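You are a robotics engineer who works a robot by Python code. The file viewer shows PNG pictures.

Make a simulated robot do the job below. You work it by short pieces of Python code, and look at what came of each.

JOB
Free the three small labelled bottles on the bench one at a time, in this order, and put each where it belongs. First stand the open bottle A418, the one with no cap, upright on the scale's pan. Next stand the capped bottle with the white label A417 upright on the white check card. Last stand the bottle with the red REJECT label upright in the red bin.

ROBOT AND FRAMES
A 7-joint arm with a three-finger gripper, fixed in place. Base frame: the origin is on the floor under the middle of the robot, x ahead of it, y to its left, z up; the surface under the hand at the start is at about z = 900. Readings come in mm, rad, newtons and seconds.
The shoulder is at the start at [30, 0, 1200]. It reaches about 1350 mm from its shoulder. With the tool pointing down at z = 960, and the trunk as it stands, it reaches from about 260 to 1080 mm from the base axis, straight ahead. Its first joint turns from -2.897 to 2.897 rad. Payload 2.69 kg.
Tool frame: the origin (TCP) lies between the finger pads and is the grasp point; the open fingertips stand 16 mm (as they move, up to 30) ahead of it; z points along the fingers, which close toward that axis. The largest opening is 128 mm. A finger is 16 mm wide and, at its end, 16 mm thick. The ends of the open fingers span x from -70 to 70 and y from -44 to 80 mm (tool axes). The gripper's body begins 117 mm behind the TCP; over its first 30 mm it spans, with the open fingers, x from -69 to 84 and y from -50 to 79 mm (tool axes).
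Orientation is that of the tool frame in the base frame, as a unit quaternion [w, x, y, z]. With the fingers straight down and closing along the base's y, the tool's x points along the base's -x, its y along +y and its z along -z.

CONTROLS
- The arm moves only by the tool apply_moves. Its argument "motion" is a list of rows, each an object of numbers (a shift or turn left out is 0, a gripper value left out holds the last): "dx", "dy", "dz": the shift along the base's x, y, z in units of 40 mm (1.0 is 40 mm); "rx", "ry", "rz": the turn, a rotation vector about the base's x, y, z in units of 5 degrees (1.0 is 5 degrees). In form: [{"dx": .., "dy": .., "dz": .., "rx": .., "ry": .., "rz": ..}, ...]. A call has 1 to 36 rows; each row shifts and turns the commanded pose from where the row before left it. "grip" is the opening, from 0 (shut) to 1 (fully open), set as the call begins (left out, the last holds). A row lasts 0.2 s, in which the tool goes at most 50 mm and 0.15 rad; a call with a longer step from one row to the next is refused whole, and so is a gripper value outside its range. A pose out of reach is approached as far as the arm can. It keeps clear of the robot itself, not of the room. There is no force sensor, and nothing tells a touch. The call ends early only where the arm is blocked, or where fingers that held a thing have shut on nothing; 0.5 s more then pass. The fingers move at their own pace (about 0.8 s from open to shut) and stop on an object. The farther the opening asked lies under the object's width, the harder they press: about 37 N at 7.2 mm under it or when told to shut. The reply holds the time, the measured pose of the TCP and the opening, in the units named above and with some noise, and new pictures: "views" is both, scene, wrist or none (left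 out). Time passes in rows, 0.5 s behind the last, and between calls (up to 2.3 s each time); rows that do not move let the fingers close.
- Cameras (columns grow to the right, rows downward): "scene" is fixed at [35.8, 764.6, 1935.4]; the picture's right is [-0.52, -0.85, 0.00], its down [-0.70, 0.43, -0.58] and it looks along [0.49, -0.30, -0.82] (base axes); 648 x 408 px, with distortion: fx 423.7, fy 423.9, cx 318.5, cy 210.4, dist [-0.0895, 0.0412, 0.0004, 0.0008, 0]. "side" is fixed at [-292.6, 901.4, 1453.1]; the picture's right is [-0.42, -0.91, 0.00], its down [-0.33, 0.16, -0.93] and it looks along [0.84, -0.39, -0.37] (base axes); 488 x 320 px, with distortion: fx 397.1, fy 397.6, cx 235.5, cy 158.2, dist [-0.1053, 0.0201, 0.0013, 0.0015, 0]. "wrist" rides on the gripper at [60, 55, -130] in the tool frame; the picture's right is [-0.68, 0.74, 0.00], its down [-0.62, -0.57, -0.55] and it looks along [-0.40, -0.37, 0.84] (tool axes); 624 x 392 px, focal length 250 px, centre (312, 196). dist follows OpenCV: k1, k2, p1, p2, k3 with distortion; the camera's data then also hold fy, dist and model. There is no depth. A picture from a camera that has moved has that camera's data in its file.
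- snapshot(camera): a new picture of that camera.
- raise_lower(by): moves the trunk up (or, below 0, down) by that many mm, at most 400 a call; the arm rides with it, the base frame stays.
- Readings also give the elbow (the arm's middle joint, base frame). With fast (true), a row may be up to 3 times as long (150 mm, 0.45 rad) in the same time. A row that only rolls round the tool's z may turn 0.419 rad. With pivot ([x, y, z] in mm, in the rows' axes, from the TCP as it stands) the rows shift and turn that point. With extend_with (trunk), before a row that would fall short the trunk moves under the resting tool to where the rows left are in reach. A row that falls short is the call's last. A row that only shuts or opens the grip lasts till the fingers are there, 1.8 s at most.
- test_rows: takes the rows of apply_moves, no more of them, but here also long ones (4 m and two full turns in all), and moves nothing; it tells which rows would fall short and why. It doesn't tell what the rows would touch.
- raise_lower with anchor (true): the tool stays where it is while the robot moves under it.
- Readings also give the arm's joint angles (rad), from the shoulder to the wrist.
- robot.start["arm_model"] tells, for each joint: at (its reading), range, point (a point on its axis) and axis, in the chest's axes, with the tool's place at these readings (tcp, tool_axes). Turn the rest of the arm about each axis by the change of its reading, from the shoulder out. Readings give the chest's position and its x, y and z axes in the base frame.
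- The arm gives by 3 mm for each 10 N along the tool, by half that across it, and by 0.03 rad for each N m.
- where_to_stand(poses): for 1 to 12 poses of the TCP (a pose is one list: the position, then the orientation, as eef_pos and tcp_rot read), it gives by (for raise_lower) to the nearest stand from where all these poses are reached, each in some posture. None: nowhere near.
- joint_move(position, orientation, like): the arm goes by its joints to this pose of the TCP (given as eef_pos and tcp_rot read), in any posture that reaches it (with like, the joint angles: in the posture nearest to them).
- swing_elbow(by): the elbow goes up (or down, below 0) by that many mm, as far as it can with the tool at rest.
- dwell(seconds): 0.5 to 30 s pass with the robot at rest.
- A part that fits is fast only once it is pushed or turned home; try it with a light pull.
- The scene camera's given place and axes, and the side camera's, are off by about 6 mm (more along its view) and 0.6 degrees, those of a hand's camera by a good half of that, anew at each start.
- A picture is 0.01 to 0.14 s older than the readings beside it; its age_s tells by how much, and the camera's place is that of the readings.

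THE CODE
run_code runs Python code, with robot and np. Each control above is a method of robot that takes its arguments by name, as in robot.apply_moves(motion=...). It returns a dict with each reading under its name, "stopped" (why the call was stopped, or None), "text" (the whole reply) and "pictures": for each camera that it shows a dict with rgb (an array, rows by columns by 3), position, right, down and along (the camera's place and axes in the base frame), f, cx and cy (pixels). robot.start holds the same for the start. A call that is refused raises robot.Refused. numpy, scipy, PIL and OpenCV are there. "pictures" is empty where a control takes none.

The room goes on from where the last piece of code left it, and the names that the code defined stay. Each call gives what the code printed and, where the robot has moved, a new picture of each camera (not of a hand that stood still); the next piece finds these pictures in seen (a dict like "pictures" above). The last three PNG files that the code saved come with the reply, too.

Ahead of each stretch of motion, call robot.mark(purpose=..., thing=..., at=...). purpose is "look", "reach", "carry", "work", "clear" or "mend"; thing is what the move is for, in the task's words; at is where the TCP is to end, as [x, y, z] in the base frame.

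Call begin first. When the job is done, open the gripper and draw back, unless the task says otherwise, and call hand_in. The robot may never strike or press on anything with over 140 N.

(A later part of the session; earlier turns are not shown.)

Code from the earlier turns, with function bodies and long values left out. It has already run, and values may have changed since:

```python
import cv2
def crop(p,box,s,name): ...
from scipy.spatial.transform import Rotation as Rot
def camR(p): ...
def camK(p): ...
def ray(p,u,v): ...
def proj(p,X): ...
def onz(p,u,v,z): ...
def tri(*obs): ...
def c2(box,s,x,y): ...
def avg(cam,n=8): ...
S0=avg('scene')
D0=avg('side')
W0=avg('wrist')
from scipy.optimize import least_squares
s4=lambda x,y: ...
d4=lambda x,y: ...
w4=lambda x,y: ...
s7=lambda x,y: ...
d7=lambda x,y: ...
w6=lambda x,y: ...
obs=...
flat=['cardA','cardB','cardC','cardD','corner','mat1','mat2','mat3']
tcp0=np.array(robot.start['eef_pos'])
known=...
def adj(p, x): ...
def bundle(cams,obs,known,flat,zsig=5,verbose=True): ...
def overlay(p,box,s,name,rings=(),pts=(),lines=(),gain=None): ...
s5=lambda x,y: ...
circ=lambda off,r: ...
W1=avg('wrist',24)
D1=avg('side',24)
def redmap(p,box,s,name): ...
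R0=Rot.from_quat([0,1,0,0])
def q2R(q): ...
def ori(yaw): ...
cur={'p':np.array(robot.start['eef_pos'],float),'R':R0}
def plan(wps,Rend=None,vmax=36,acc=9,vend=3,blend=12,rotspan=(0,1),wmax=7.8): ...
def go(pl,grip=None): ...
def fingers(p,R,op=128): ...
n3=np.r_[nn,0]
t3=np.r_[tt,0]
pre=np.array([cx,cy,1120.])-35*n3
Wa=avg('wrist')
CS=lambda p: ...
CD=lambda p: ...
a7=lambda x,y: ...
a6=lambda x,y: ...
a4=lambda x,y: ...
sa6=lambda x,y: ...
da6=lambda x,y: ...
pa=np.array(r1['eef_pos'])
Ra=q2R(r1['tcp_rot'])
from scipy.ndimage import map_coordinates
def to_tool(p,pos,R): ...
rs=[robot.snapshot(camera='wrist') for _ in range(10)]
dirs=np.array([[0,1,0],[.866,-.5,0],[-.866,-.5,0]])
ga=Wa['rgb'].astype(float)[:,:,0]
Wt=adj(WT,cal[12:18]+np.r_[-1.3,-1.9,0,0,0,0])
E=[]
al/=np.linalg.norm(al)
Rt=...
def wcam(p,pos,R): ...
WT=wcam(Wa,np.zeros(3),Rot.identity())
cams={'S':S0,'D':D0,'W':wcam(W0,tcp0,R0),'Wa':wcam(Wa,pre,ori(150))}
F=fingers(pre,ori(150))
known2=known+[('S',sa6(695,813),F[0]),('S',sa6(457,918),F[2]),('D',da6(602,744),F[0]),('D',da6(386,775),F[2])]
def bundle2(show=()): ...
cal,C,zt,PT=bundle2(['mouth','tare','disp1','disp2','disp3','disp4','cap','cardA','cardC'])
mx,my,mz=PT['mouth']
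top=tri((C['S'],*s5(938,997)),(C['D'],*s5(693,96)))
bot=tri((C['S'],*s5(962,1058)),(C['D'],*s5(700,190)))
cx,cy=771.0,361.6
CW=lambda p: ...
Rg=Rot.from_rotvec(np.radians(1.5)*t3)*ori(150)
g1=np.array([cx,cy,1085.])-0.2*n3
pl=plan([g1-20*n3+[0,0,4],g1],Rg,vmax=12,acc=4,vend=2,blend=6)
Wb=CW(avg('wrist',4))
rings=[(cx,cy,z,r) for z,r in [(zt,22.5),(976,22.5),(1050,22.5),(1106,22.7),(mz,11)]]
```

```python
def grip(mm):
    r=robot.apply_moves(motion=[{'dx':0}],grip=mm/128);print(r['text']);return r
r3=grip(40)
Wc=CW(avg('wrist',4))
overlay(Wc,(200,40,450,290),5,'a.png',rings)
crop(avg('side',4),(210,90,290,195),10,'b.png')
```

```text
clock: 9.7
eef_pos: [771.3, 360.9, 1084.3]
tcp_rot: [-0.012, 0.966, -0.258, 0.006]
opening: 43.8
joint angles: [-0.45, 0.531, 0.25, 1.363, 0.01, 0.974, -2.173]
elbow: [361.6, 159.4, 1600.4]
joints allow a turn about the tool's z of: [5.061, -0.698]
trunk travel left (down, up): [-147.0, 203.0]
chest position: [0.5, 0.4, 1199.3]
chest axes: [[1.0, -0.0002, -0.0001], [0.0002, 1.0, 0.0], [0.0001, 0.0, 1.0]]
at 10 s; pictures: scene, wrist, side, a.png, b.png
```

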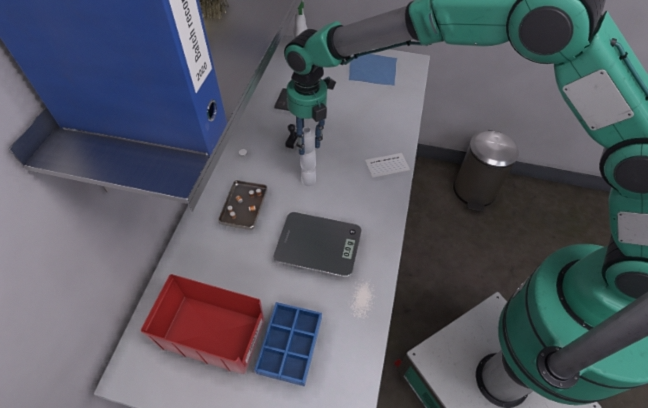

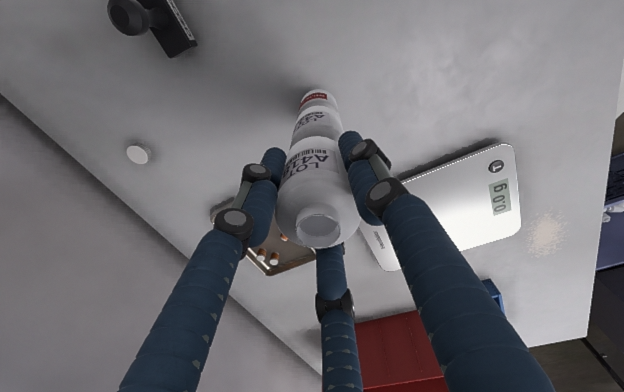

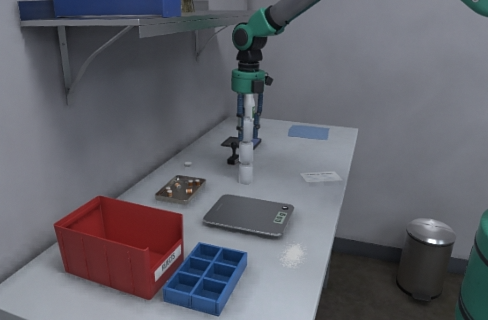

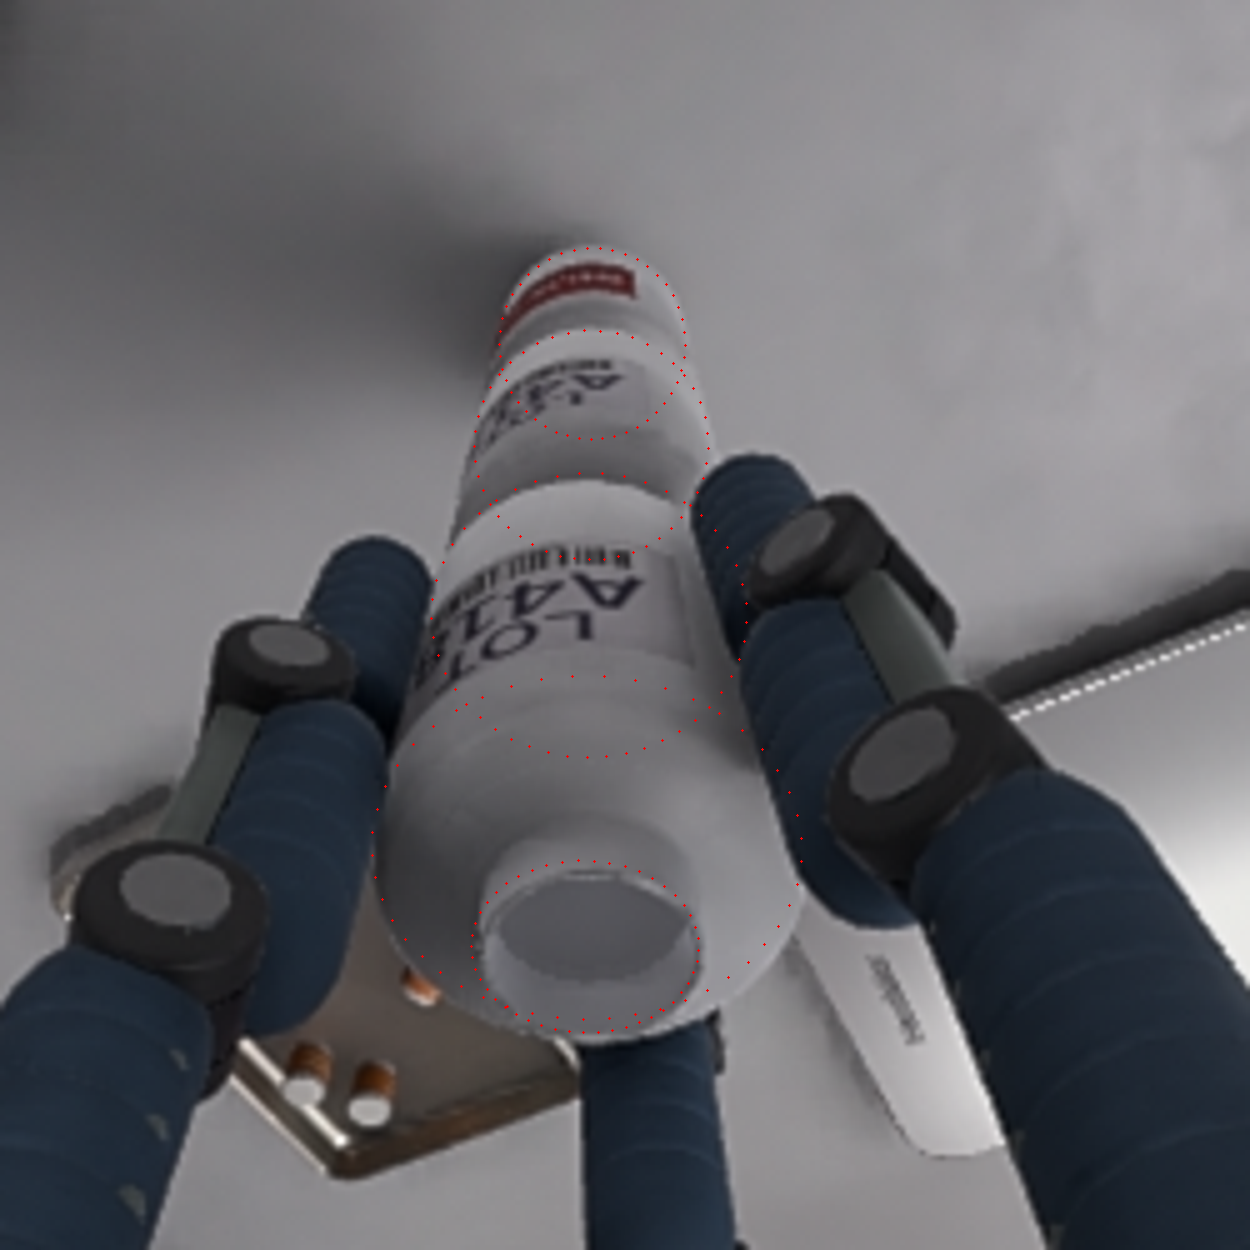

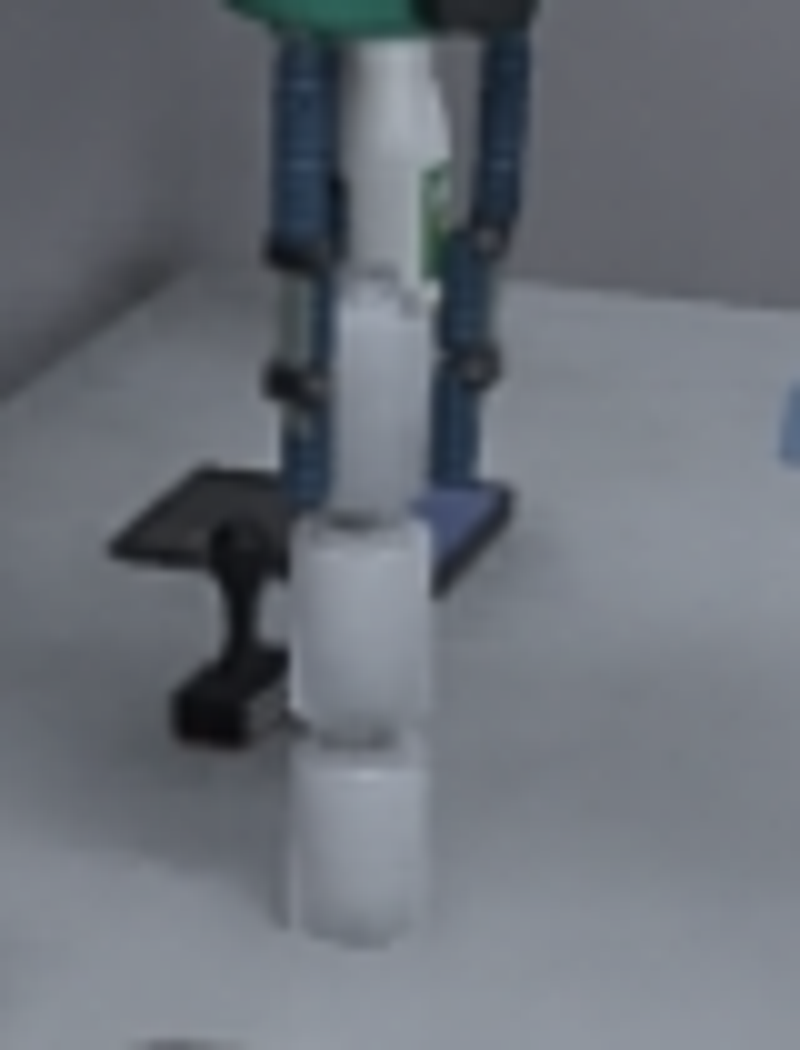

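```python
sc=np.array([onz(C['S'],*s4(*uv),917.3) for uv in [(680,325),(972,382),(925,588),(610,518)]]);print(sc.mean(0))
ps=np.r_[(sc.mean(0)+6*n3)[:2],917.3+37.2];print(ps)
u=(ps-g1)*[1,1,0];u/=np.linalg.norm(u)
pl=plan([g1+[0,0,11],g1-18*n3+[0,0,16],g1+95*u+[0,0,14],ps-25*u+[0,0,62],ps+[0,0,30],ps+[0,0,8]],ori(150),vmax=26,acc=3,vend=2,blend=5,rotspan=(.2,.85))
print(len(pl['rows']));print(pl['P']-g1)
print(robot.test_rows(motion=pl['rows'])['text'])
robot.mark(purpose='carry',thing='open bottle A418',at=ps.tolist())
r4=go(pl)
Wd=CW(avg('wrist',6));Dd=CD(avg('side',6))
crop(Wd,(150,0,624,300),3,'a.png')
crop(Dd,(195,130,305,245),9,'b.png')
```

```text
[554.3 455.3 917.3]
[558.5 459.6 954.5]
23
[[   0.     0.     0. ]
 [  -0.1   -0.1    2.8]
 [  -0.8   -0.8    8.3]
 [  -5.6   -5.6   13.1]
 [ -15.   -10.    15.7]
 [ -26.8   -2.7   15.6]
 [ -40.5    7.1   15.2]
 [ -56.5   18.5   14.8]
 [ -74.7   31.6   14.3]
 [ -94.4   43.6    7.5]
 [-112.5   52.    -6.9]
 [-129.3   59.7  -20.4]
 [-144.9   66.9  -32.8]
 [-159.3   73.6  -44.3]
 [-172.4   79.7  -54.8]
 [-184.3   85.1  -64.3]
 [-193.8   89.5  -74.3]
 [-201.    92.8  -84.4]
 [-207.2   95.7  -93.2]
 [-211.4   97.7 -101.4]
 [-212.3   98.1 -109.2]
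 [-212.4   98.1 -115.3]
 [-212.4   98.1 -119.7]
 [-212.4   98.1 -122.5]]
every row is in reach
clock: 14.9
eef_pos: [558.5, 459.8, 961.7]
tcp_rot: [-0.001, 0.966, -0.259, -0.001]
opening: 43.8
joint angles: [-0.716, 0.408, 0.419, 1.627, 0.002, 0.689, -1.904]
elbow: [288.3, 225.9, 1605.3]
joints allow a turn about the tool's z of: [4.887, -1.047]
trunk travel left (down, up): [-147.0, 203.0]
chest position: [0.4, 0.5, 1199.3]
chest axes: [[1.0, -0.0002, 0.0], [0.0002, 1.0, -0.0001], [0.0, 0.0001, 1.0]]
stopped None pos err [ 0.   0.2 -0.8] rot err deg [0.14, 0.08, -0.02]
at 15 s; pictures: scene, wrist, side, a.png, b.png
```

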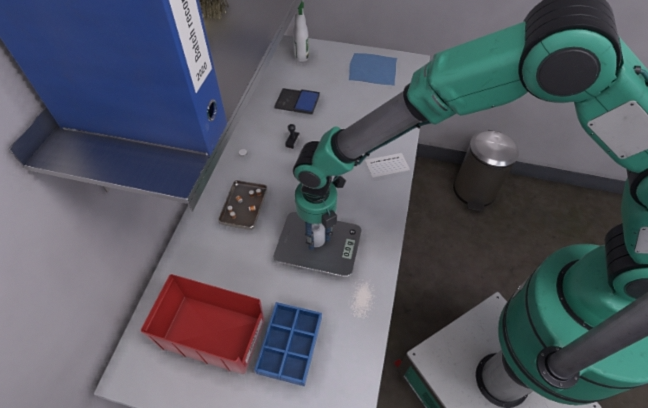

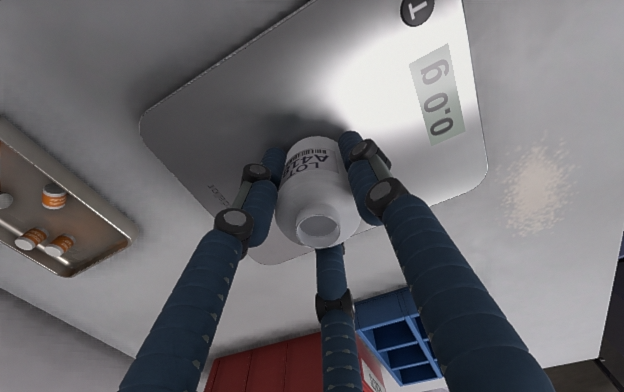

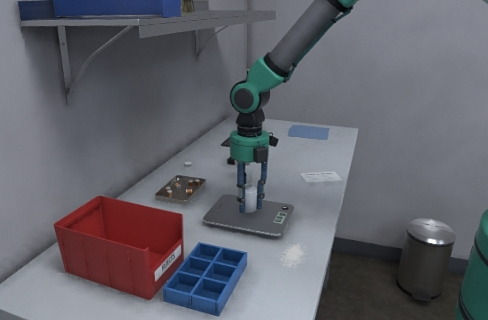

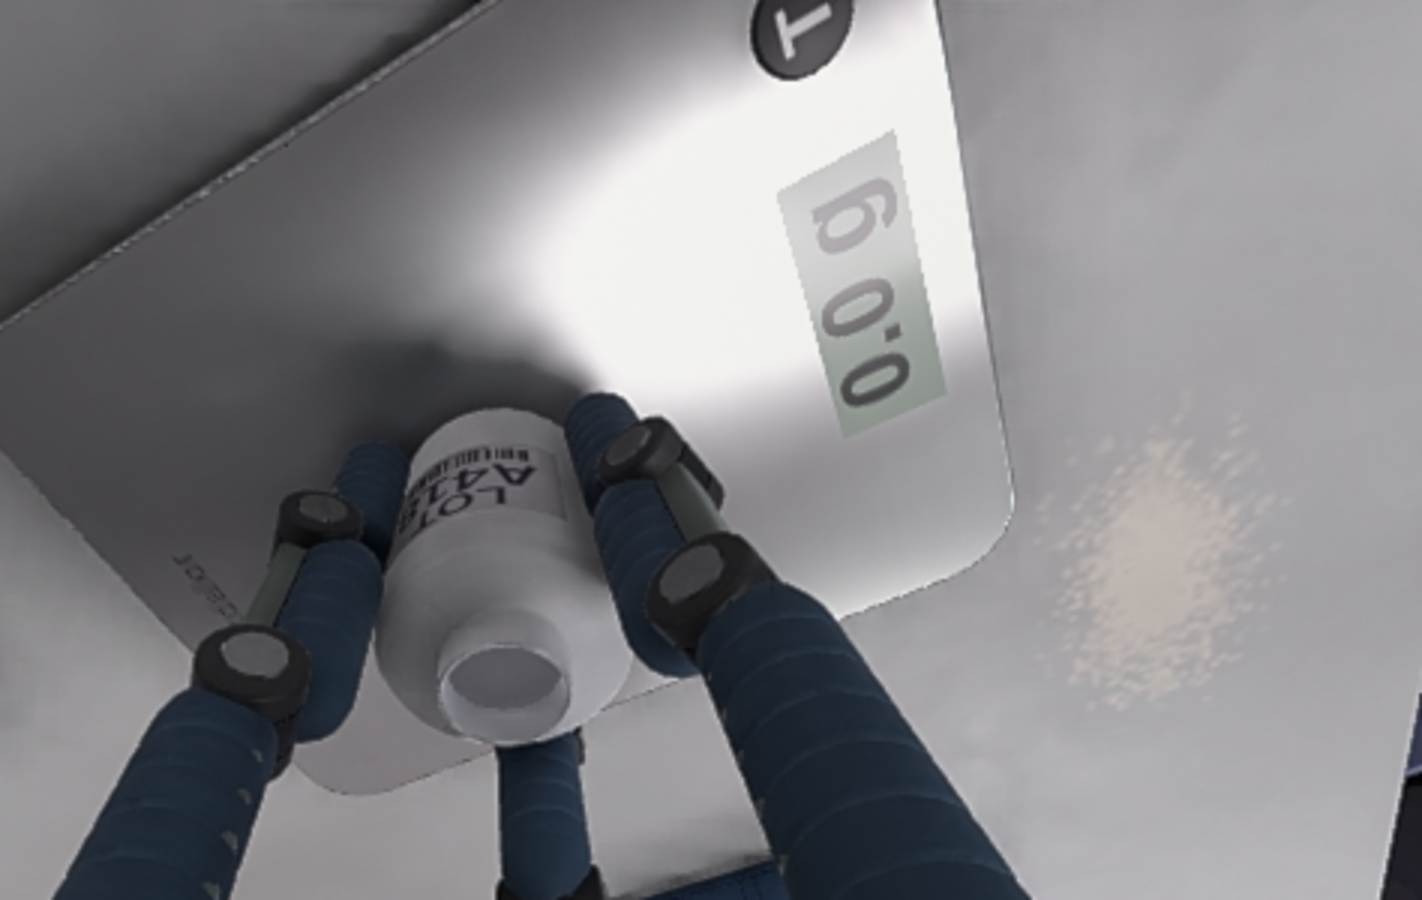

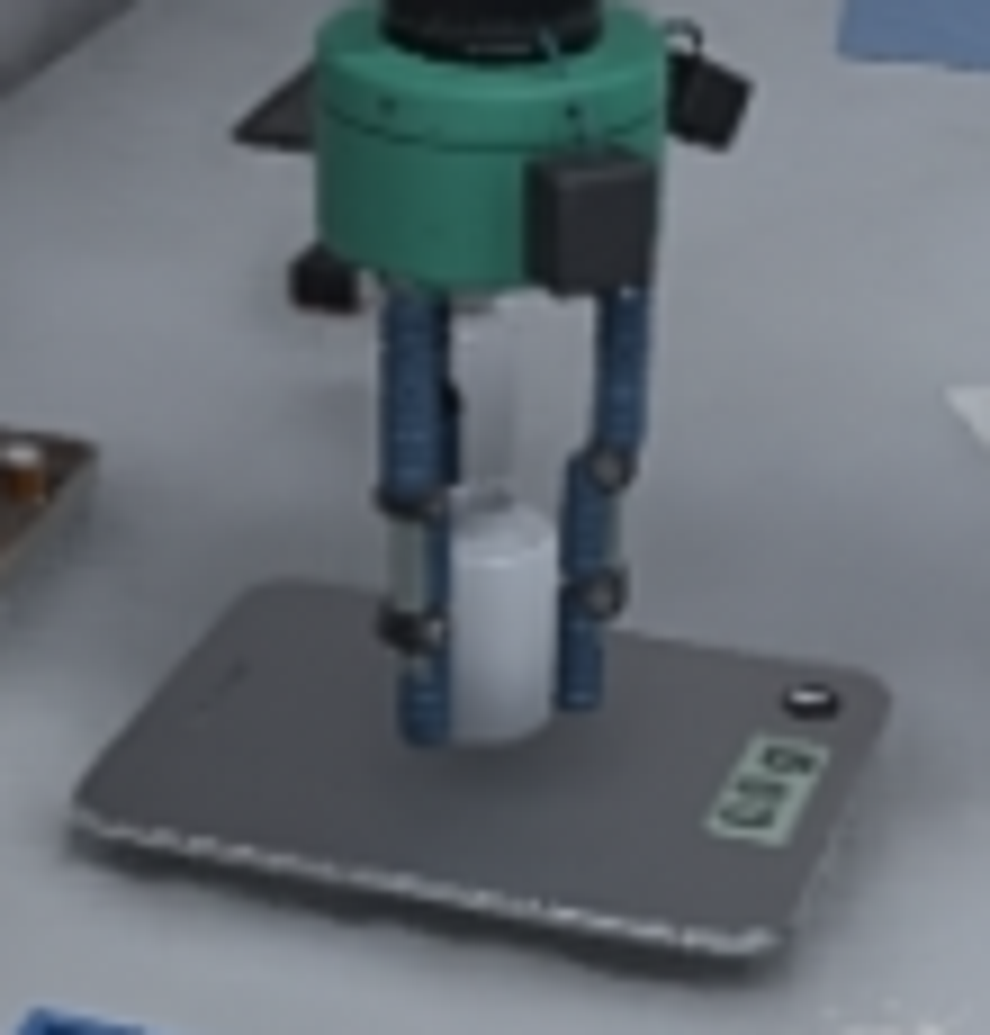

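```python
d3=lambda x,y:c2((150,0),3,x,y);b5=lambda x,y:c2((200,40),5,x,y)
cams['Wd']=wcam(Wd,cur['p'],cur['R']);cams['Wb']=wcam(Wb,g1,Rg)
for n,uv in {'disp1':d3(776,192),'disp2':d3(895,128),'disp3':d3(947,395),'disp4':d3(845,439)}.items(): obs[n]['Wd']=uv
for n,uv in {'mouth':b5(589,945),'v1':b5(302,1089),'v2':b5(367,1109),'v4':b5(260,978)}.items(): obs[n]['Wb']=uv
cal,C,zt,PT=bundle2(['mouth','tare','disp1','disp2','disp3','disp4','cap','cardA','cardC'])
mz=PT['mouth'][2]
# held bottle, in the present picture
p=cur['p']
overlay(C['Wd'],(260,120,380,260),9,'a.png',[(p[0],p[1],p[2]+dz,r) for dz,r in [(-35,22.5),(21,22.7),(mz-1085,11)]])
```

```text
cost 40.13984117786719 table 901.2592038597704 1.3592339438096062 [72.1  7.8]
[-0.4  2.1  1.4] [-0.29, -0.32, -0.15]
[ 0.9  2.  -3. ] [0.02, 0.21, -0.21]
[-3.   0.5  3.3] [0.2, 0.02, 0.15]
[ 0.1 -0.2  0. ] [0.03, -0.01, 0.01]
[ 0.3 -0.4  0.1] [-0.04, -0.06, -0.01]
[-0.2  0.2 -0.2] [-0.03, 0.0, 0.01]
[-0.3  0.3  0.1] [0.08, 0.09, 0.02]
cardA [749.8 161.2 901.4] [1.2 1.  1.4] [0.3, 0.1, 0.2]
cardC [641.2  61.9 901.3] [1.1 1.2 1.4] [0.0, 0.3, 0.2]
tare [533.5 356.5 918.1] [0.6 0.6 1.1] [0.2, 0.2, 0.2, 0.1]
disp1 [524.  382.5 916.9] [0.5 0.5 1.1] [0.3, 0.2, 0.3, 0.2, 0.2]
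disp2 [507.5 365.6 917.9] [0.6 0.5 1. ] [0.3, 0.2, 0.1, 0.3, 0.1]
mouth [ 770.9  361.4 1119.7] [0.4 0.5 0.8] [0.3, 0.3, 0.2, 0.2, 0.2]
disp3 [463.6 408.6 916.3] [0.7 0.6 1. ] [0.3, 0.1, 0.3, 0.1]
disp4 [480.2 425.7 915.5] [0.7 0.6 1. ] [0.4, 0.2, 0.2, 0.1]
cap [983.2 489.2 907.8] [1.2 1.  1.5] [0.1, 0.1, 0.1]
at 15 s; pictures: a.png
```

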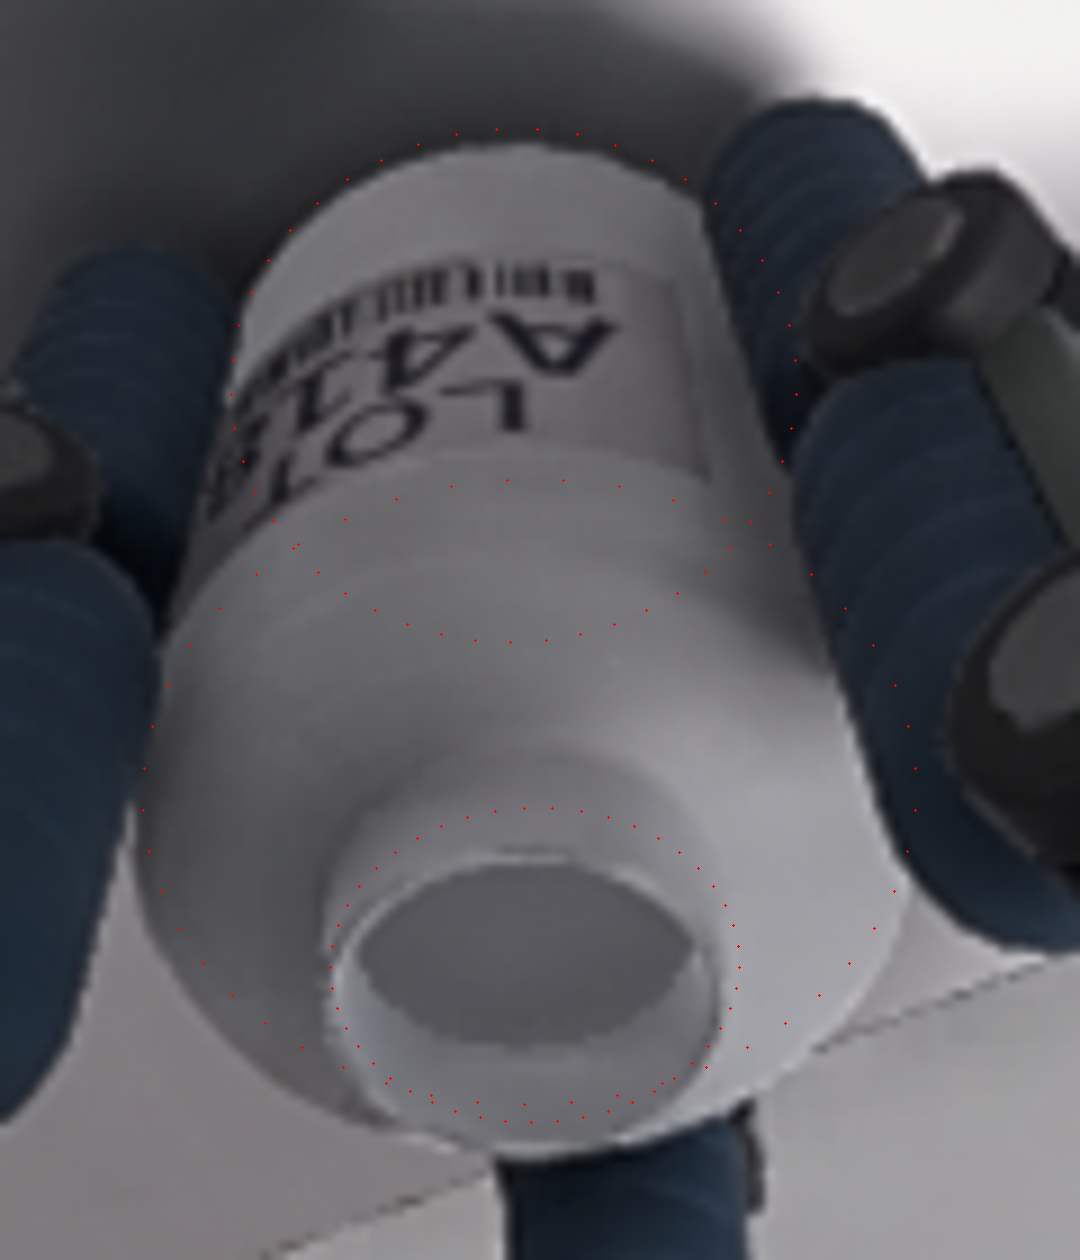

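```python
ps[2]=953.6
robot.mark(purpose='carry',thing='open bottle A418',at=ps.tolist())
r5=go(plan([ps],vmax=4,acc=2,vend=1))
crop(avg('wrist',3),(200,0,520,270),4,'a.png')
```

```text
clock: 16.1
eef_pos: [558.5, 458.7, 952.9]
tcp_rot: [0.0, 0.966, -0.259, -0.002]
opening: 43.8
joint angles: [-0.716, 0.417, 0.424, 1.625, 0.002, 0.679, -1.904]
elbow: [294.1, 228.8, 1601.6]
joints allow a turn about the tool's z of: [4.887, -1.047]
trunk travel left (down, up): [-147.0, 203.0]
chest position: [0.5, 0.6, 1199.3]
chest axes: [[1.0, -0.0002, -0.0001], [0.0002, 1.0, -0.0002], [0.0001, 0.0002, 1.0]]
stopped None pos err [ 0.  -0.9 -0.7] rot err deg [0.06, 0.22, -0.02]
at 16 s; pictures: scene, wrist, side, a.png
```

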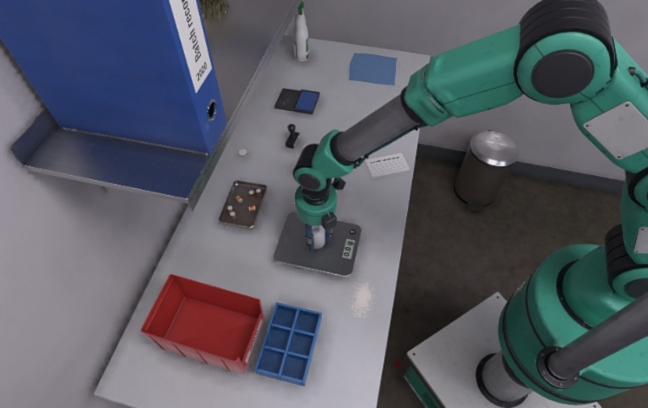

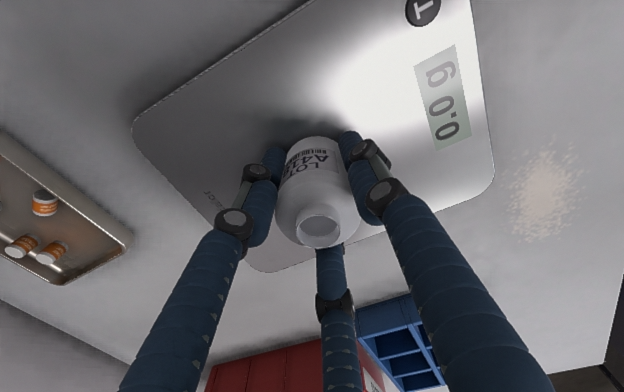

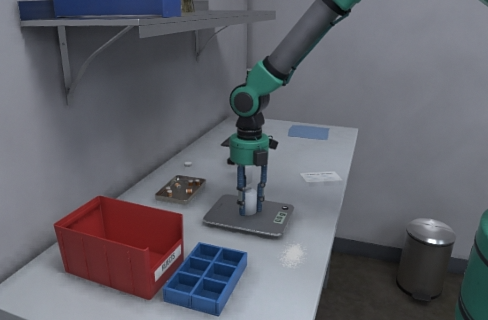

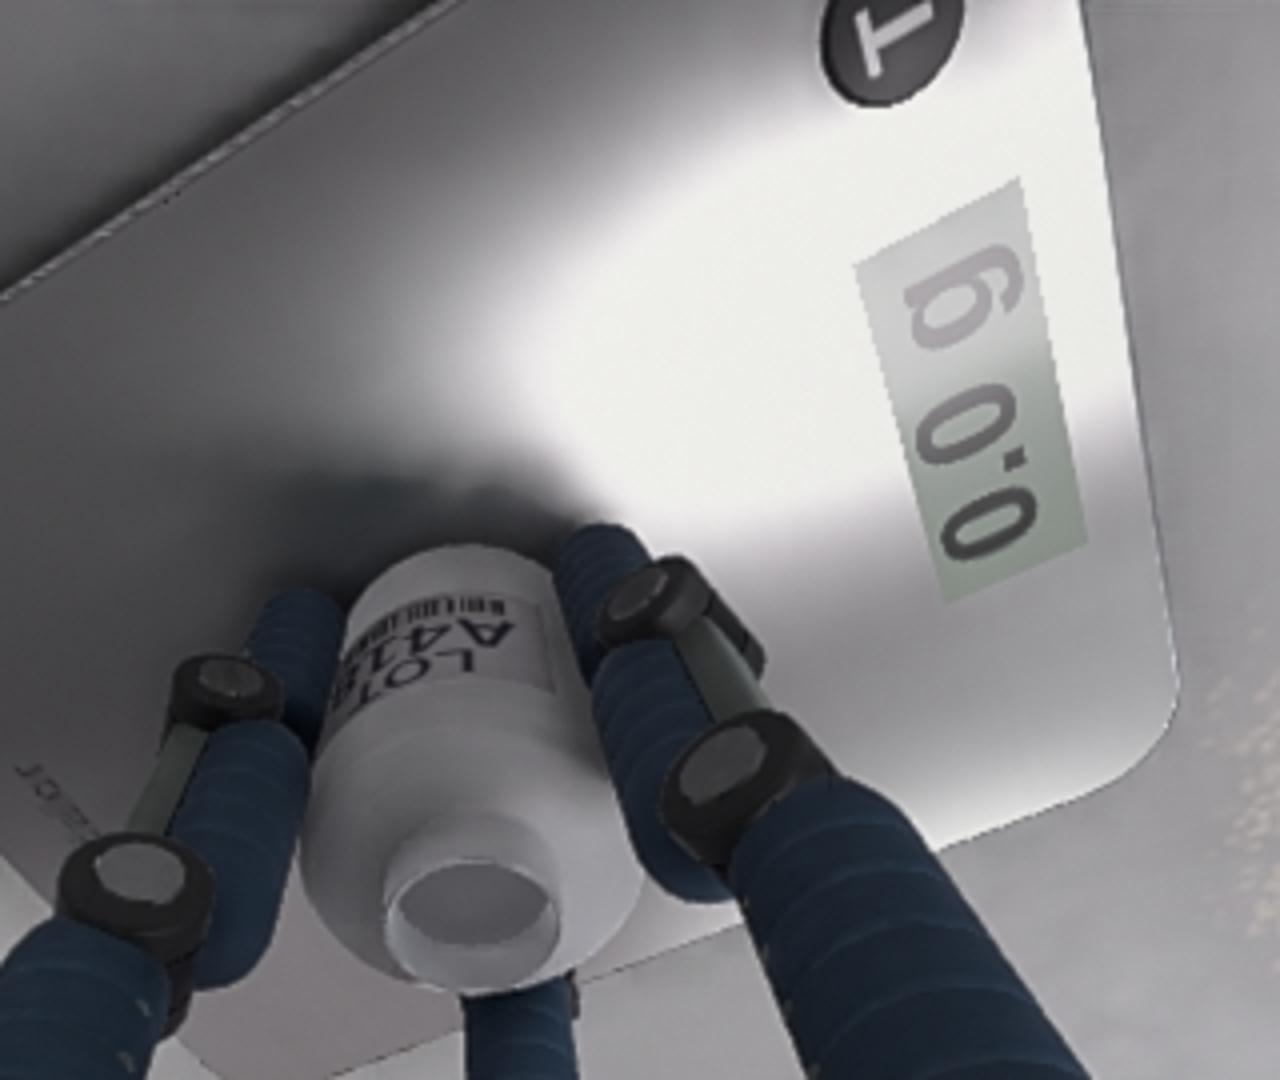

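```python
We=avg('wrist',8)
def shift(A,B,box):
    a=cv2.cvtColor(A['rgb'],cv2.COLOR_RGB2GRAY).astype(np.float32);b=cv2.cvtColor(B['rgb'],cv2.COLOR_RGB2GRAY).astype(np.float32)
    a=a-cv2.GaussianBlur(a,(0,0),3);b=b-cv2.GaussianBlur(b,(0,0),3)
    M=np.array([[1,0,box[0]],[0,1,box[1]]],np.float32)
    c,M=cv2.findTransformECC(a[box[1]:box[3],box[0]:box[2]].copy(),b,M,cv2.MOTION_TRANSLATION,(3,100,1e-6),None,1)
    return round(c,2),(M[:,2]-box[:2]).round(2).tolist()
print('label',shift(Wd,We,(298,145,332,172)),'mouth',shift(Wd,We,(298,208,342,244)))
print('vs grasp',shift(Wc,Wd,(298,145,332,172)),shift(Wc,Wd,(298,208,342,244)),'vs before grasp',shift(Wb,Wc,(298,208,342,244)))
e4=lambda x,y:c2((200,0),4,x,y)
UVe=np.array([e4(852,266),e4(1020,175),e4(1089,542),e4(945,605),e4(879,107)])
Xe=np.array([onz(CW(Wd)|{'position':CW(Wd)['position']+[0,0,8.9]},*uv,916.6) for uv in [obs['disp%d'%i]['Wd'] for i in(1,2,3,4)]+[d3(792,80)]])
w=CW(We)
print(least_squares(lambda d:(proj(w,Xe-d)-UVe).ravel(),np.zeros(3)).x)
De=CD(avg('side',16))
overlay(De,(228,175,275,222),20,'a.png',[(ps[0],ps[1],916.5,20),(ps[0],ps[1],916.5+72.2,11)])
overlay(CD(D1),(225,110,272,190),14,'b.png',[(cx,cy,901.3,20),(cx,cy,974.4,20),(cx,cy,1047.5,20),(cx,cy,1119.7,11)])
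```

```text
label (1.0, [-0.02, 0.0]) mouth (0.99, [0.01, -0.02])
vs grasp (1.0, [-0.01, 0.03]) (0.86, [-0.06, 0.16]) vs before grasp (0.83, [0.2, 1.5])
[ 0.3 -0.2  0.8]
at 16 s; pictures: a.png, b.png
```

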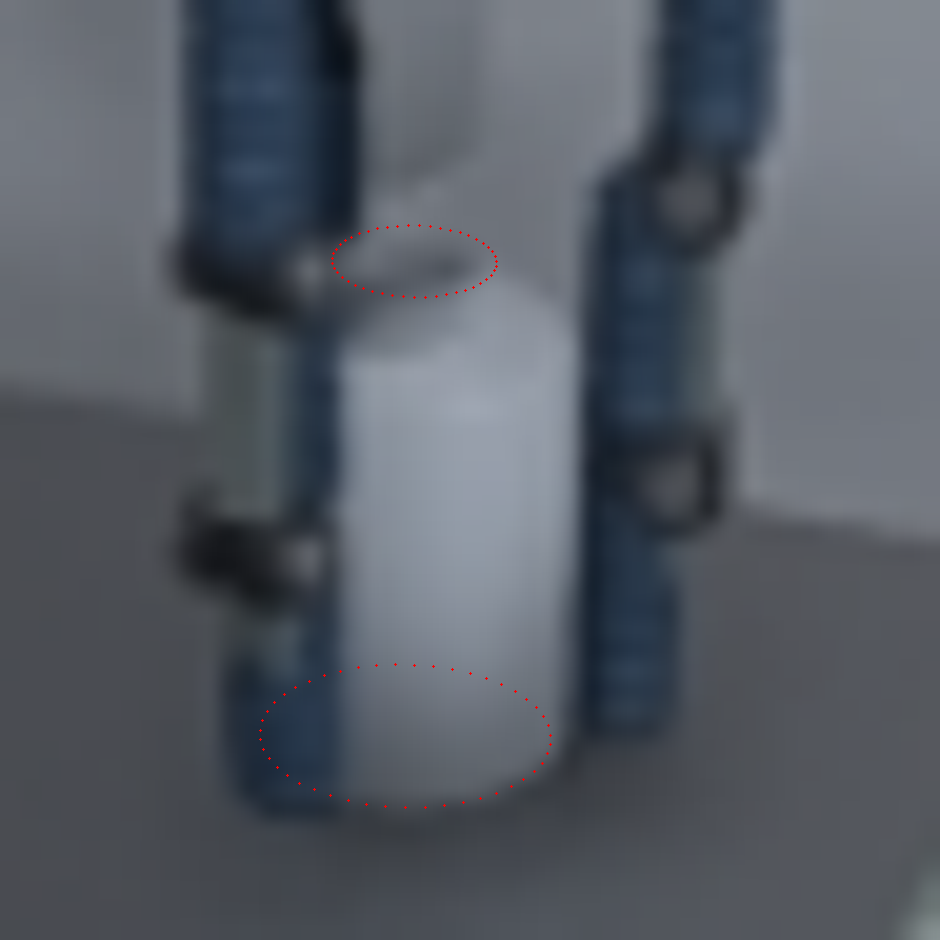

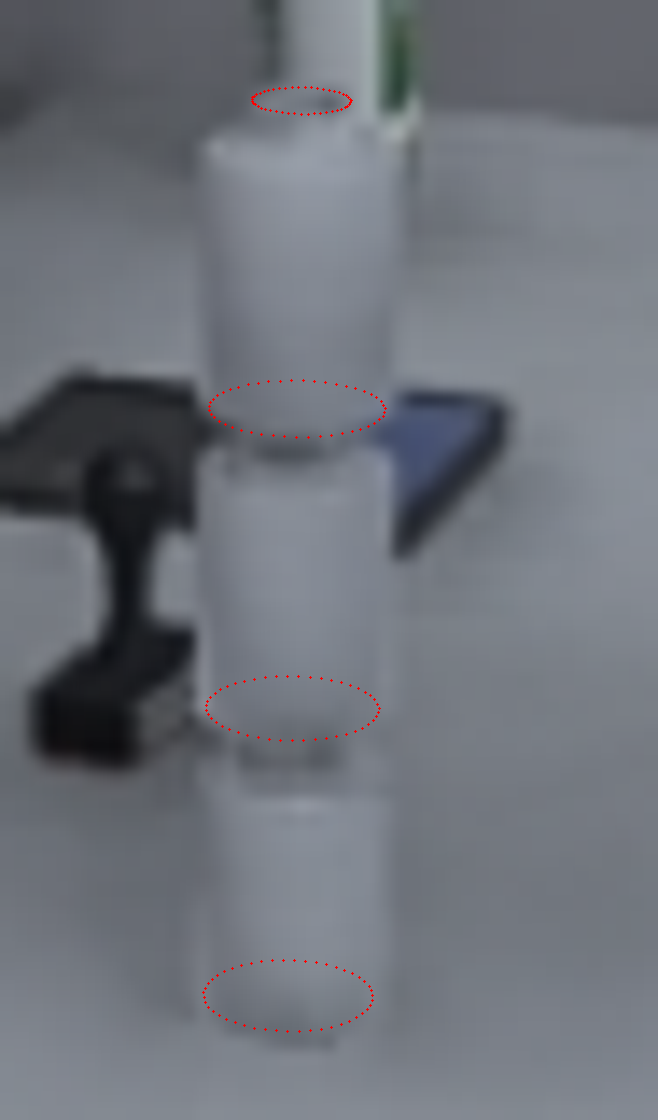

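```python
def gaps(pl,op,ahead,bots):
    out=[]
    Pp=pl['P'];ii=np.linspace(0,len(Pp)-1,len(Pp)*5)
    for bx,by,btop in bots:
        m=1e9
        for i in ii:
            p=np.array([np.interp(i,np.arange(len(Pp)),Pp[:,k]) for k in range(3)]);F=fingers(p,pl['R'][int(round(i))],op)
            d=np.linalg.norm(F[:,:2]-[bx,by],axis=1).min();z=p[2]-ahead
            m=min(m,np.hypot(max(d-31,0),max(z-(btop-11),0)),np.hypot(max(d-22,0),max(z-btop,0)))
        out.append(round(m,1))
    return out
def shelfgap(pl): return round(min(np.hypot(max((849-p@n3-11.4)/.946,0),max(1394-p[2]-280,0))-38 for p in pl['P']),1)
g2=np.array([cx,cy-.2,974.3+40]);u=(g2-ps)*[1,1,0];u/=np.linalg.norm(u)
pl=plan([ps+[0,0,78],g2-50*u+[0,0,72],g2+[0,0,52],g2],vmax=32,acc=6,vend=2,blend=14)
print(len(pl['rows']),gaps(pl,110,22,[(ps[0],ps[1],989),(cx,cy,1048)]),shelfgap(pl))
k=int(np.argmax(pl['P'][:,2]>1020));print(k)
robot.mark(purpose='clear',thing='open bottle A418',at=ps.tolist())
grip(110)
Wf=CW(avg('wrist',4));print(shift(We,Wf,(298,145,332,172)),shift(We,Wf,(298,208,342,244)))
crop(Wf,(200,0,520,270),4,'a.png')
```

```text
18 [np.float64(31.9), np.float64(11.5)] 23.6
5
clock: 17.0
eef_pos: [558.8, 458.8, 952.9]
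tcp_rot: [0.0, 0.966, -0.259, -0.002]
opening: 109.6
joint angles: [-0.716, 0.417, 0.424, 1.625, 0.002, 0.679, -1.902]
elbow: [294.1, 228.8, 1601.6]
joints allow a turn about the tool's z of: [4.887, -1.047]
trunk travel left (down, up): [-147.0, 203.0]
chest position: [0.5, 0.5, 1199.3]
chest axes: [[1.0, -0.0002, -0.0001], [0.0002, 1.0, -0.0001], [0.0001, 0.0001, 1.0]]
Traceback (most recent call last):
  File "code21", line 20, in <module>
    Wf=CW(avg('wrist',4));print(shift(We,Wf,(298,145,332,172)),shift(We,Wf,(298,208,342,244)))
                                ~~~~~^^^^^^^^^^^^^^^^^^^^^^^^^
  File "code20", line 7, in shift
    c,M=cv2.findTransformECC(a[box[1]:box[3],box[0]:box[2]].copy(),b,M,cv2.MOTION_TRANSLATION,(3,100,1e-6),None,1)
        ~~~~~~~~~~~~~~~~~~~~^^^^^^^^^^^^^^^^^^^^^^^^^^^^^^^^^^^^^^^^^^^^^^^^^^^^^^^^^^^^^^^^^^^^^^^^^^^^^^^^^^^^^^
cv2.error: OpenCV(4.12.0) /io/opencv/modules/video/src/ecc.cpp:589: error: (-7:Iterations do not converge) The algorithm stopped before its convergence. The correlation is going to be minimized. Images may be uncorrelated or non-overlapped in function 'findTransformECC'
at 17 s; pictures: scene, wrist, side
```

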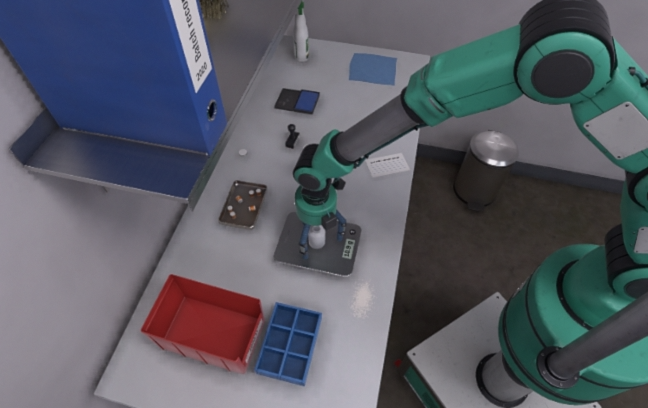

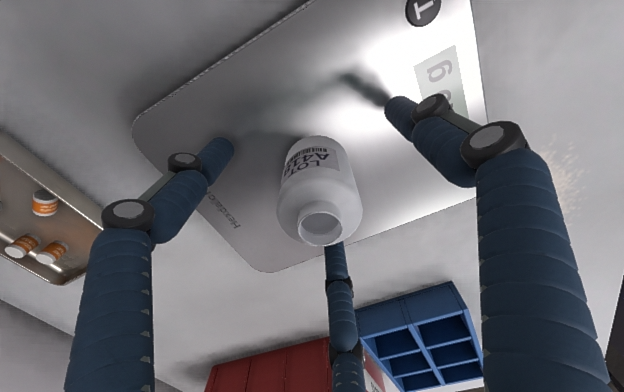

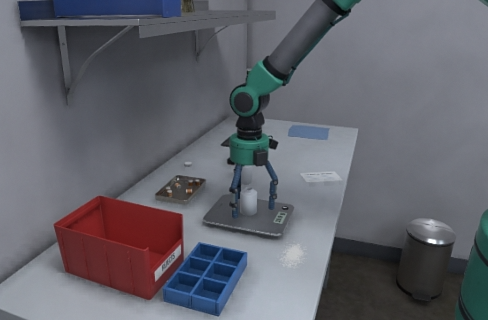

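```python
print(shift(We,Wf,(298,208,342,244)))
g2=np.array([cx,cy-.2,973.9+40])
up=ps+[0,0,76]+8*u
pl=plan([ps+[0,0,50],up],vmax=28,acc=8,vend=10,blend=10)
print(gaps(pl,110,22,[(ps[0],ps[1],988)]))
robot.mark(purpose='clear',thing='open bottle A418',at=up.tolist());go(pl)
pl=plan([g2-70*u+[0,0,72],g2-25*u+[0,0,72],g2+[0,0,56],g2],vmax=26,acc=6,vend=2,blend=10)
gp=gaps(pl,110,22,[(ps[0],ps[1],988),(cx,cy,1048)]);print(len(pl['rows']),gp,shelfgap(pl))
assert min(gp)>14 and shelfgap(pl)>14
robot.mark(purpose='reach',thing='capped bottle A417',at=g2.tolist());go(pl)
Wg=CW(avg('wrist',4))
rings=[(g2[0],g2[1],z,r) for z,r in [(902,22.5),(976,22.5),(1032,22.7),(1047.7,12.5)]]
overlay(Wg,(200,40,450,290),5,'a.png',rings)
crop(avg('side',4),(195,90,305,245),8,'b.png')
```

```text
(0.83, [1.61, -2.67])
[np.float64(31.2)]
clock: 18.6
eef_pos: [566.2, 456.2, 1027.7]
tcp_rot: [0.0, 0.966, -0.259, -0.002]
opening: 109.6
joint angles: [-0.705, 0.347, 0.379, 1.627, 0.002, 0.791, -1.913]
elbow: [265.0, 203.7, 1636.4]
joints allow a turn about the tool's z of: [4.887, -1.047]
trunk travel left (down, up): [-147.0, 203.0]
chest position: [0.5, 0.5, 1199.3]
chest axes: [[1.0, -0.0002, -0.0001], [0.0002, 1.0, -0.0001], [0.0001, 0.0001, 1.0]]
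stopped None pos err [ 0.4  0.  -1.9] rot err deg [0.06, 0.22, -0.02]
17 [np.float64(34.1), np.float64(15.5)] 18.9
clock: 22.2
eef_pos: [770.1, 359.7, 1013.2]
tcp_rot: [0.002, 0.966, -0.258, -0.001]
opening: 109.6
joint angles: [-0.454, 0.579, 0.311, 1.337, 0.0, 0.918, -2.164]
elbow: [382.8, 173.7, 1567.9]
joints allow a turn about the tool's z of: [5.061, -0.698]
trunk travel left (down, up): [-147.0, 203.0]
chest position: [0.7, 0.6, 1199.3]
chest axes: [[1.0, -0.0002, -0.0002], [0.0002, 1.0, -0.0001], [0.0002, 0.0001, 1.0]]
stopped None pos err [-0.9 -1.7 -0.7] rot err deg [-0.19, 0.17, 0.09]
at 22 s; pictures: scene, wrist, side, a.png, b.png
```

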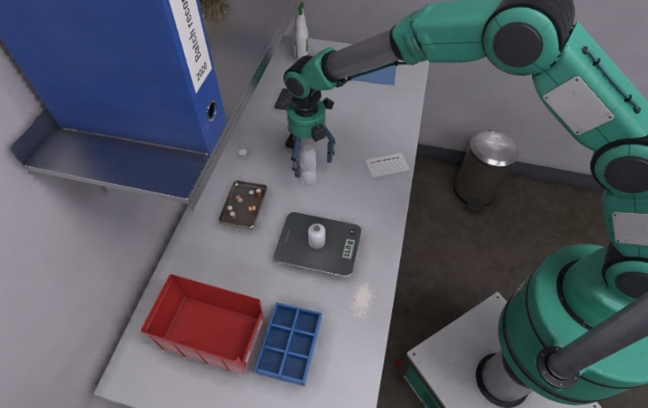

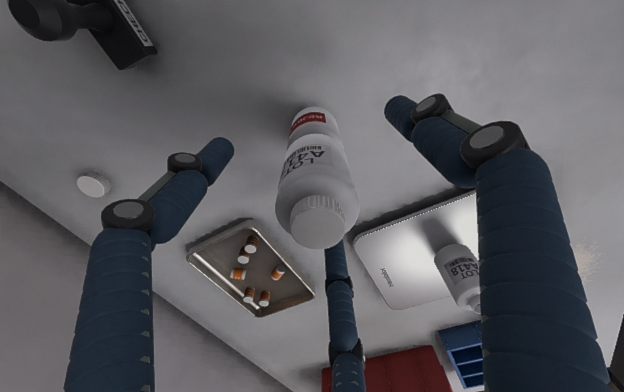

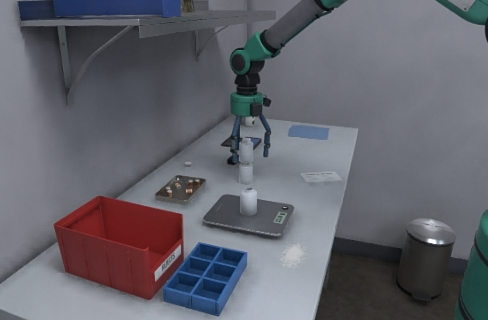

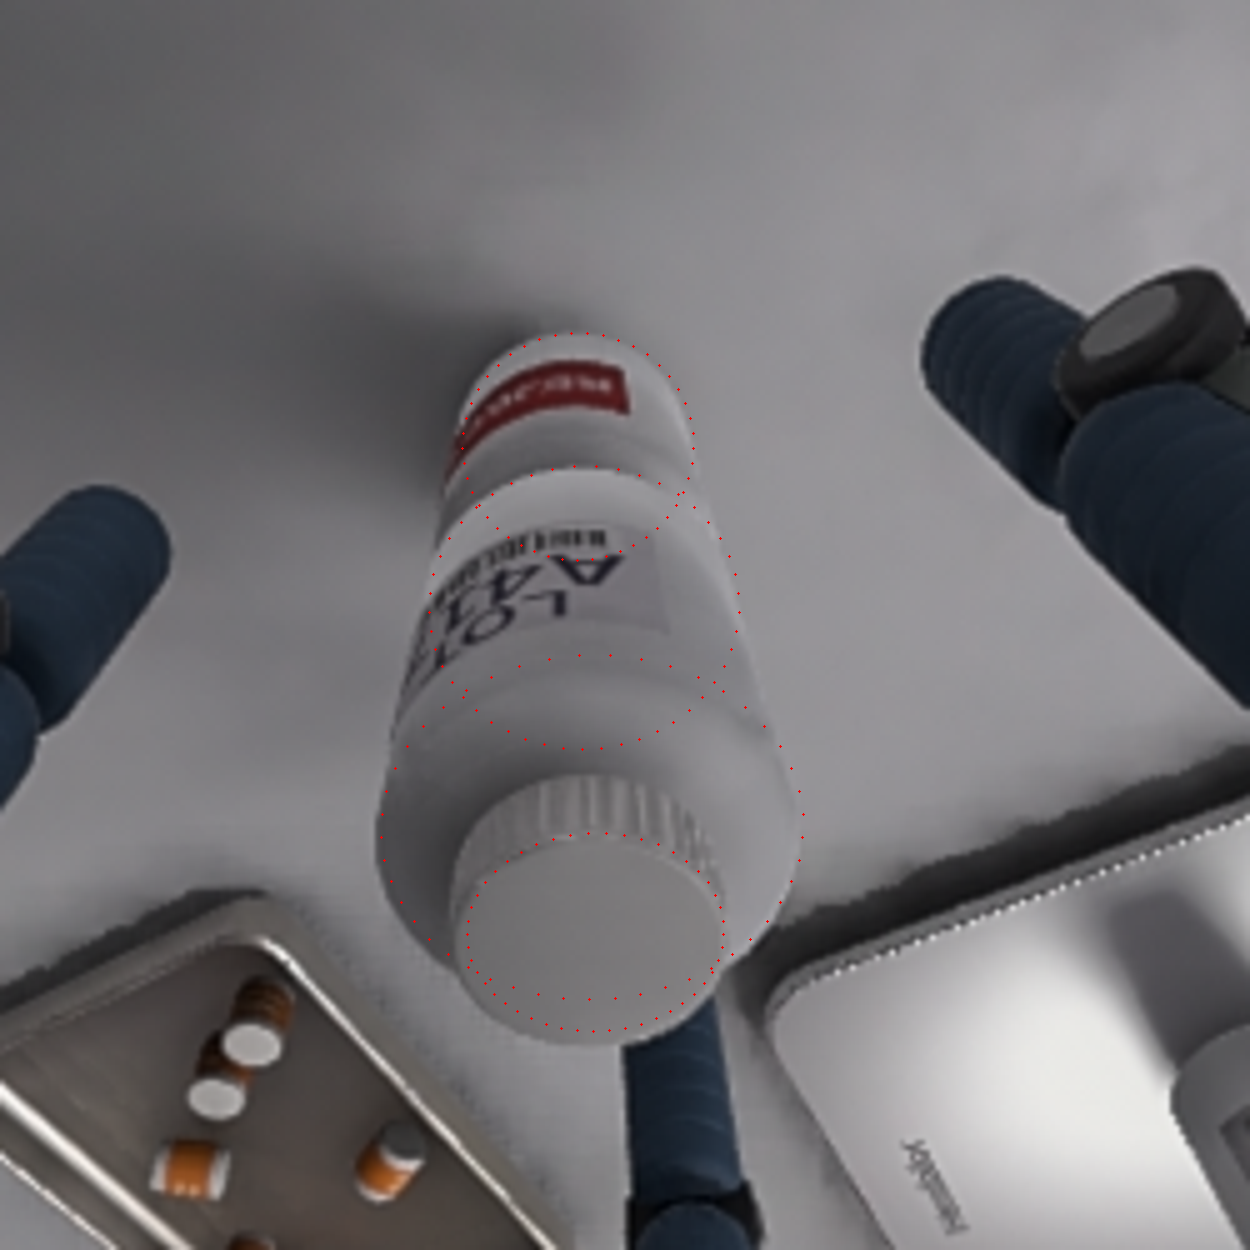

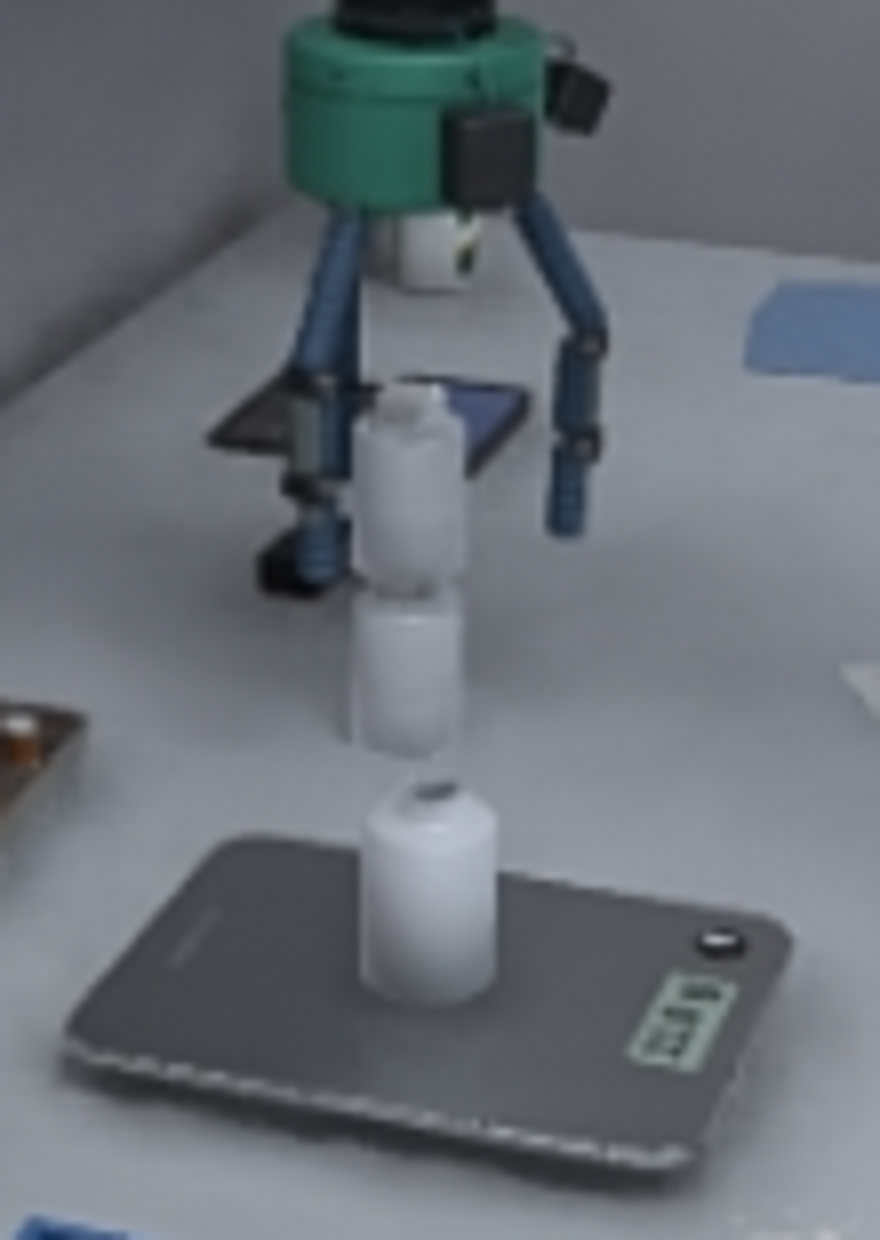

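```python
r=grip(40)
Wh=CW(avg('wrist',4))
overlay(Wh,(200,40,450,290),5,'a.png',rings)
cardc=np.mean([PT['card'+k] for k in 'ABCD'],0);print(cardc)
```

```text
clock: 23.4
eef_pos: [771.1, 360.4, 1011.7]
tcp_rot: [0.002, 0.966, -0.258, -0.001]
opening: 42.8
joint angles: [-0.454, 0.581, 0.311, 1.337, 0.0, 0.916, -2.164]
elbow: [383.4, 172.8, 1567.5]
joints allow a turn about the tool's z of: [5.061, -0.698]
trunk travel left (down, up): [-147.0, 203.0]
chest position: [0.6, 0.5, 1199.3]
chest axes: [[1.0, -0.0002, -0.0001], [0.0002, 1.0, -0.0001], [0.0001, 0.0001, 1.0]]
[695.6 111.4 901.3]
at 23 s; pictures: scene, wrist, side, a.png
```

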